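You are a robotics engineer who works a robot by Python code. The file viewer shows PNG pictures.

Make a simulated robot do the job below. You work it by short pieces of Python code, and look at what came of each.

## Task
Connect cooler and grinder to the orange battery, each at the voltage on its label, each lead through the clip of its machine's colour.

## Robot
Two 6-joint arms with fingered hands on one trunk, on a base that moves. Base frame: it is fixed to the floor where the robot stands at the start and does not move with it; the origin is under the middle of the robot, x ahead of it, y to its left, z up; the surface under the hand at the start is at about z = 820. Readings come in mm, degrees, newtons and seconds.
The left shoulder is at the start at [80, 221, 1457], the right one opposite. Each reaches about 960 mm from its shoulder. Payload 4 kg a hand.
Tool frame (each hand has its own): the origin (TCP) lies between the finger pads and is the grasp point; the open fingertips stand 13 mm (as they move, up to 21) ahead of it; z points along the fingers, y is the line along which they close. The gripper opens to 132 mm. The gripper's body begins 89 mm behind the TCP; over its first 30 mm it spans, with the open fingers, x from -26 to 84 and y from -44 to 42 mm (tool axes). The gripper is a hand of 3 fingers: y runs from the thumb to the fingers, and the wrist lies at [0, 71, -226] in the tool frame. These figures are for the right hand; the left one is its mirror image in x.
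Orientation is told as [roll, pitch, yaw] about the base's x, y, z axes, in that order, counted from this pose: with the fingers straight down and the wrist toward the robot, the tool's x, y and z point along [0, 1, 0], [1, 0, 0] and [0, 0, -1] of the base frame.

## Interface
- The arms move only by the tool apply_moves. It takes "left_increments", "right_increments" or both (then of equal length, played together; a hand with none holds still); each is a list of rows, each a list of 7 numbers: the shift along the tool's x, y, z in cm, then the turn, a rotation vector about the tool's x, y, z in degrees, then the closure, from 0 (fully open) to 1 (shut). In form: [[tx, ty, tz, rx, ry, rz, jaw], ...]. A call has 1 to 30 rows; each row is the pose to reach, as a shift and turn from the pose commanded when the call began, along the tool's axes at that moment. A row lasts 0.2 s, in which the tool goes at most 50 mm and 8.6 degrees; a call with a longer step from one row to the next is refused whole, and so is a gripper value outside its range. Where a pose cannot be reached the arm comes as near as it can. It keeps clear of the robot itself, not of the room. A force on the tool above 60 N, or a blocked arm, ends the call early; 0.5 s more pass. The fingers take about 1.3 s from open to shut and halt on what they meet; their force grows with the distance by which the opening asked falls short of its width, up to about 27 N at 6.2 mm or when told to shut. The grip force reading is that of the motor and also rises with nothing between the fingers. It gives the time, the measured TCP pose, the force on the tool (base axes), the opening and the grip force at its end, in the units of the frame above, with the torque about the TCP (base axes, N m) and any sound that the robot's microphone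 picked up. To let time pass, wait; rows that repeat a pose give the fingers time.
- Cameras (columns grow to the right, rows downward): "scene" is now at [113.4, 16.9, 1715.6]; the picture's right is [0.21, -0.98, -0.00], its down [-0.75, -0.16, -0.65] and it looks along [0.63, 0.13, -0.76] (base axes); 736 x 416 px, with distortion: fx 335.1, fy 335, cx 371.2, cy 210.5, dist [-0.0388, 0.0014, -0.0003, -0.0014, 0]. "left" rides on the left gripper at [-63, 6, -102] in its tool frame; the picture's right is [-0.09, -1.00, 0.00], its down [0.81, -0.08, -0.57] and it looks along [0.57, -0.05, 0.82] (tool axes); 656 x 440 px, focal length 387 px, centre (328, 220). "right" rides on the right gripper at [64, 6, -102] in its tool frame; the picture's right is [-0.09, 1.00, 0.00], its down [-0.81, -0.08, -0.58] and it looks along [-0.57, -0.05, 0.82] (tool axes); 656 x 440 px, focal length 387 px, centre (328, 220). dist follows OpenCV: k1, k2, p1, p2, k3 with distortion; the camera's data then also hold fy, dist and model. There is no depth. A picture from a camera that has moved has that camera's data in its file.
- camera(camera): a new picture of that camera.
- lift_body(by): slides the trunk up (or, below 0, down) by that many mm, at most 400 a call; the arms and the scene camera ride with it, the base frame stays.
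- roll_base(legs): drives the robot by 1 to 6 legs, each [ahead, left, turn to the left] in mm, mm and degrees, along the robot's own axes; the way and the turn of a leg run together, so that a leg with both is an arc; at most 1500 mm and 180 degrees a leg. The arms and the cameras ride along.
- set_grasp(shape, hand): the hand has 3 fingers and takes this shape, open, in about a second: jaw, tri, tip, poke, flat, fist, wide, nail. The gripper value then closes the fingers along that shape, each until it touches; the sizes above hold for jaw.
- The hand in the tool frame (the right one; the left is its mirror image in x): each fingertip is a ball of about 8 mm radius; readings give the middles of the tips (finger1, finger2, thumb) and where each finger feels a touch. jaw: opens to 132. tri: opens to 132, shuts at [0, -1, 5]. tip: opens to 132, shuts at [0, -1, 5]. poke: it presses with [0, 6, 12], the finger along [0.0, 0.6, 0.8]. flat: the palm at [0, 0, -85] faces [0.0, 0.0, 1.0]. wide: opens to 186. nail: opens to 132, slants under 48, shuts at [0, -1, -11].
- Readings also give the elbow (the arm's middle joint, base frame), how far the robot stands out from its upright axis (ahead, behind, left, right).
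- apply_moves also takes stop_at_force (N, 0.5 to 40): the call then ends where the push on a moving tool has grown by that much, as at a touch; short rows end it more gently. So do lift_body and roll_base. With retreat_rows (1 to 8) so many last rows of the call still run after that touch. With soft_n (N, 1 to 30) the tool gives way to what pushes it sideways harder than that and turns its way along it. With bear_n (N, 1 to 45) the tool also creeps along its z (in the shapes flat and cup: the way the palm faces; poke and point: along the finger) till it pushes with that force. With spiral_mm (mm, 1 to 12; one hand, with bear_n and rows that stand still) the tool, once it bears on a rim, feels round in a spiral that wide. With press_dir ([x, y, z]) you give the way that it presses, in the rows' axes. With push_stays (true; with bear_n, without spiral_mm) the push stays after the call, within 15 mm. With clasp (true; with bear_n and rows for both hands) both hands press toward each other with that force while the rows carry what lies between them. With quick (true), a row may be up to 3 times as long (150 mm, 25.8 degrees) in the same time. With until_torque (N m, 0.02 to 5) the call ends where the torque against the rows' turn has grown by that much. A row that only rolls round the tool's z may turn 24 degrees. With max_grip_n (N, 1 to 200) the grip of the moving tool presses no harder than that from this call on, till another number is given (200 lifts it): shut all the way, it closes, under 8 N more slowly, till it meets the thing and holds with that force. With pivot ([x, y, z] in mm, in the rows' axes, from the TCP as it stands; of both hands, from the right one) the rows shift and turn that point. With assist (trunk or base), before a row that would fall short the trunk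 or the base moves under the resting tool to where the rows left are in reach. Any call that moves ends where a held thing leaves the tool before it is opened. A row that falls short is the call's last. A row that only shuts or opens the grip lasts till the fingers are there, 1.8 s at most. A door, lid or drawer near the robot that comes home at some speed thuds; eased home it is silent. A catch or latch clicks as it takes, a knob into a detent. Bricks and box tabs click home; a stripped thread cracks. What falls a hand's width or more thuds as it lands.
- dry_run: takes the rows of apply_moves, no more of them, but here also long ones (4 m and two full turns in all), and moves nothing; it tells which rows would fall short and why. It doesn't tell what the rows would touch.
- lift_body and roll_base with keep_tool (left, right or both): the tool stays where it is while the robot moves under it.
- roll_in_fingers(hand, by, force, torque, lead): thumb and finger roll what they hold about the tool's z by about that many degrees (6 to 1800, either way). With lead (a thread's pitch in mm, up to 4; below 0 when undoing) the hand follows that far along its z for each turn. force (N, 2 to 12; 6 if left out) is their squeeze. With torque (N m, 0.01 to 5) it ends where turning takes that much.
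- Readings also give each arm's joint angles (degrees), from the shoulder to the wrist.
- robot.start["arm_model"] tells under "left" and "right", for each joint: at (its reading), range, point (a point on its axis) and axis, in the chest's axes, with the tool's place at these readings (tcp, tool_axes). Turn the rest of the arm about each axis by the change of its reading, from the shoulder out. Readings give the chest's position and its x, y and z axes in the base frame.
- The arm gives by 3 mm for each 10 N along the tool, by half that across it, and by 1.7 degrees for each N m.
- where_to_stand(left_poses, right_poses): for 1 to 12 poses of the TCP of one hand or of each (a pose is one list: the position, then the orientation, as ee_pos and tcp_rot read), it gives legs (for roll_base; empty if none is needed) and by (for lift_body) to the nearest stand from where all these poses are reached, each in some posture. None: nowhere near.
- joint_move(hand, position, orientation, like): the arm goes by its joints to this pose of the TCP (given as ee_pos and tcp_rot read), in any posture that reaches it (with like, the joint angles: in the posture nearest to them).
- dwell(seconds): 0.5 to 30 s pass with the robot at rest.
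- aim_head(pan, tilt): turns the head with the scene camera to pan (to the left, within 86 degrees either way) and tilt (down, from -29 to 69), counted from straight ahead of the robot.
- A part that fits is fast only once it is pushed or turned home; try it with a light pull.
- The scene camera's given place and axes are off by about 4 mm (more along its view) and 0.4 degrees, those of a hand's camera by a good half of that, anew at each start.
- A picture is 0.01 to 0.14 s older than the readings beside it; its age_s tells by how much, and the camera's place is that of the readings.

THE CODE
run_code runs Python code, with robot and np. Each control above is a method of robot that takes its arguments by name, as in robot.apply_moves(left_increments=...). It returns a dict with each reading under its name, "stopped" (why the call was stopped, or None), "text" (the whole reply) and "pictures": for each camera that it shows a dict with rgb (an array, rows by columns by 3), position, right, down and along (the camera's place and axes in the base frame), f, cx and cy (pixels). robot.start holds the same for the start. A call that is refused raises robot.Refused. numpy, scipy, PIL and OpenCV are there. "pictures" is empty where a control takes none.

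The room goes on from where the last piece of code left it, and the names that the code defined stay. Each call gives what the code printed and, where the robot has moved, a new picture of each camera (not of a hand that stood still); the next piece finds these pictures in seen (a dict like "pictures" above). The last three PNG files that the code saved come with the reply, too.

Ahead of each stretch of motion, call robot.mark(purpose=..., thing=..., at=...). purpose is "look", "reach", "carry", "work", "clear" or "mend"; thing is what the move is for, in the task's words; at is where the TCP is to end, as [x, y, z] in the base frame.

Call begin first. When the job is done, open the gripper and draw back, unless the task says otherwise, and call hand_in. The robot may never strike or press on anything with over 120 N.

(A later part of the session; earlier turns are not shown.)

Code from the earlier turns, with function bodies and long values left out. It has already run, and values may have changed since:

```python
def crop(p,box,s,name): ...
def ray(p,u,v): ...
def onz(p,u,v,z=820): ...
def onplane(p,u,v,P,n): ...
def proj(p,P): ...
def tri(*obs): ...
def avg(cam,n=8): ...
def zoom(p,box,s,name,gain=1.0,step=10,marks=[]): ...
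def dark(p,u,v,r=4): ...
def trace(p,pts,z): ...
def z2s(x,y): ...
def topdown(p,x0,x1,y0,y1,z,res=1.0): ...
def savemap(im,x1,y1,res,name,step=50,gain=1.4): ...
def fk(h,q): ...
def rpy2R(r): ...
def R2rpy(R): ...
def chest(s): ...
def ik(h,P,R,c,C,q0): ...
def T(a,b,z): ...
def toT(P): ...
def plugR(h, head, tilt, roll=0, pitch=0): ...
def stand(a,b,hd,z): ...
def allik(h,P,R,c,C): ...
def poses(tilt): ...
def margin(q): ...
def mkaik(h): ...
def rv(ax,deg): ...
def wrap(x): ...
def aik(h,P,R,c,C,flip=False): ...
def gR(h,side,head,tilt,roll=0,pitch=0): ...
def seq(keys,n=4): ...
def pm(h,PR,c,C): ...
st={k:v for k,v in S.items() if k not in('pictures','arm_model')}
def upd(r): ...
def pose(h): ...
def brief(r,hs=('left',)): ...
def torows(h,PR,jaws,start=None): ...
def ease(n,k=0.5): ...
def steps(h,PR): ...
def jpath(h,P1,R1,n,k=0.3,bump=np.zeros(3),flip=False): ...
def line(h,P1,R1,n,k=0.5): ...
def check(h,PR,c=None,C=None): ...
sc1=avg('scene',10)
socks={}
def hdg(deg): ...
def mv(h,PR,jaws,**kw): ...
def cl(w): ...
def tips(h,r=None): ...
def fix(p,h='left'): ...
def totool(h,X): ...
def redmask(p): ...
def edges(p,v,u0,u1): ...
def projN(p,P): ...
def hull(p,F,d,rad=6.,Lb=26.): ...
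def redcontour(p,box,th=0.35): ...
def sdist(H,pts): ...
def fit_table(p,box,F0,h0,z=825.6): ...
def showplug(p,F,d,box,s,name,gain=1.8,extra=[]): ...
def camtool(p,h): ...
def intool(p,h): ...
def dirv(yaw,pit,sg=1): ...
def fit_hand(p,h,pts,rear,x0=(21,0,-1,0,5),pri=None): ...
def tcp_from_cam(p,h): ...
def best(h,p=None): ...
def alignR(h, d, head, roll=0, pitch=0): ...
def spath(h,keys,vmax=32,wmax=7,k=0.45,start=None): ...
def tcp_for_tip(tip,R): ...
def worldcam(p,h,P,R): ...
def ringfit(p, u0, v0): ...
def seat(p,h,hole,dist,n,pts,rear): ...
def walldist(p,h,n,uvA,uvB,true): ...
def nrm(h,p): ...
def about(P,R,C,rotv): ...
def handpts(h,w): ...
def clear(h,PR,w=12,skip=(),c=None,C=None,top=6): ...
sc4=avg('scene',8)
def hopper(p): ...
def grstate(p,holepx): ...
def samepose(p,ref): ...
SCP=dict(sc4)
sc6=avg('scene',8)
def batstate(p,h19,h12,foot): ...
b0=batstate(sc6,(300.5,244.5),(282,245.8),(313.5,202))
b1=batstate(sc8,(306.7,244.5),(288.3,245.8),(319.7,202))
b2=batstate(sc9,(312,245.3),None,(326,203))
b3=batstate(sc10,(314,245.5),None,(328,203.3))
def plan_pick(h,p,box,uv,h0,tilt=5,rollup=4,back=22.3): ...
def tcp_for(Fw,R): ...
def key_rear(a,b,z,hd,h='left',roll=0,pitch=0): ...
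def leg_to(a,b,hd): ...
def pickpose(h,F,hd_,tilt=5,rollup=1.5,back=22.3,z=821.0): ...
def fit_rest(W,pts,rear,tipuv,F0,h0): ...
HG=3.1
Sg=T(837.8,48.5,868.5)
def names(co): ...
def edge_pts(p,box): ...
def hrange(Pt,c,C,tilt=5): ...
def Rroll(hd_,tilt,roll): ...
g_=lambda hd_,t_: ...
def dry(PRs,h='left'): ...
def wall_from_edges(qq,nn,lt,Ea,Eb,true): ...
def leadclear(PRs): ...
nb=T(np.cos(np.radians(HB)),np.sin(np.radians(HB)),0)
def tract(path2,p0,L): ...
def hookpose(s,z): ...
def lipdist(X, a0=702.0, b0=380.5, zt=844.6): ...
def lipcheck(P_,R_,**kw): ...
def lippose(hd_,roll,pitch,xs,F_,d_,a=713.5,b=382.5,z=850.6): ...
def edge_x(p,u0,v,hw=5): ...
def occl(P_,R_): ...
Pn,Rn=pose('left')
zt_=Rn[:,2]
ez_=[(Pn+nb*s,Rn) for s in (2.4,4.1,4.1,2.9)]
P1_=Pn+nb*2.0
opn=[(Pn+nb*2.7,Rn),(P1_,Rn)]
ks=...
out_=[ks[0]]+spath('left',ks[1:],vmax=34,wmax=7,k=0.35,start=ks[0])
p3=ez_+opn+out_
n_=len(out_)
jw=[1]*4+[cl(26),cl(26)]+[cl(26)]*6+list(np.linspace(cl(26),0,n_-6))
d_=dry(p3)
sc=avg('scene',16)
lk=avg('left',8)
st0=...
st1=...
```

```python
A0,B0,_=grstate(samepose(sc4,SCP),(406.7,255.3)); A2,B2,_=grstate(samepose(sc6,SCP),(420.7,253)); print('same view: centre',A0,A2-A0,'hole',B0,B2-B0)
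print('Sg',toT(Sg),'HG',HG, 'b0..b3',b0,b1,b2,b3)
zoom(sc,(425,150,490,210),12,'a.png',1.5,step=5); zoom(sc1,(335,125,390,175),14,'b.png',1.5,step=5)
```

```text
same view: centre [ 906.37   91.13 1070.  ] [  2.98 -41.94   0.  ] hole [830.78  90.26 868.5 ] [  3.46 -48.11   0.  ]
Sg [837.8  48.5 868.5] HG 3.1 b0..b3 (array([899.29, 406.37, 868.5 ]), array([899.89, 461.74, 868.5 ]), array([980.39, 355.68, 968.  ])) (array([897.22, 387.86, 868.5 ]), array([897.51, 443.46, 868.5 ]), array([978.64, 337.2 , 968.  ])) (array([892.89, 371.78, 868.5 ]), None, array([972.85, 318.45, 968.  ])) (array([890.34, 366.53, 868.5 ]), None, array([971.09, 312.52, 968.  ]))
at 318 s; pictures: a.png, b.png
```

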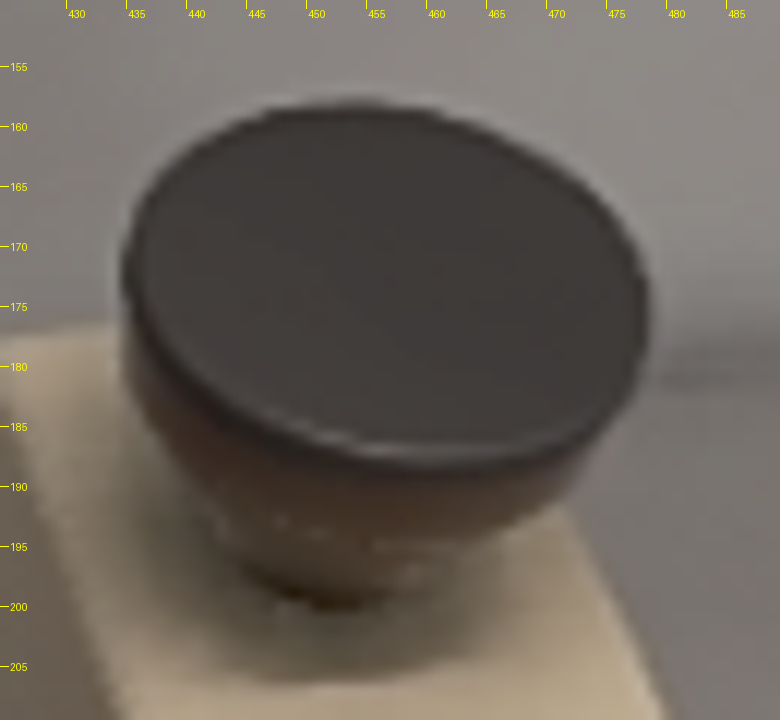

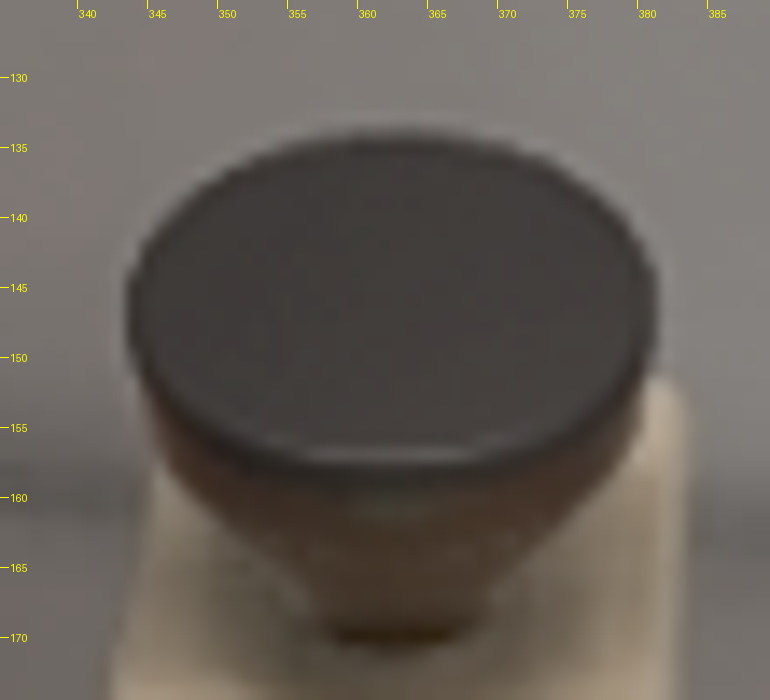

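```python
print('hopper start',toT(onz(sc1,362.4,146.4,1070)),'after the slide',A2,'now',toT(onz(sc,456.5,173.3,1070)))
print('hole after the slide',B2,'now',toT(onz(sc,452.7,242.6,868.5)))
print('battery 19 V hole: start',b0[0],'after the slide',b3[0],'now',toT(onz(sc,*dark(sc,341.7,233.6,2),868.5)))
print(st['left_width'],st['right_width'])
```

```text
hopper start [ 908.77   88.94 1070.  ] after the slide [ 909.35   49.19 1070.  ] now [ 912.24   50.72 1070.  ]
hole after the slide [834.24  42.15 868.5 ] now [830.07  43.79 868.5 ]
battery 19 V hole: start [899.29 406.37 868.5 ] after the slide [890.34 366.53 868.5 ] now [891.41 367.4  868.5 ]
132.0 131.8
at 318 s; pictures: none, as the robot has not moved
```

Request:
hand_in()

```text
Handed in.
```

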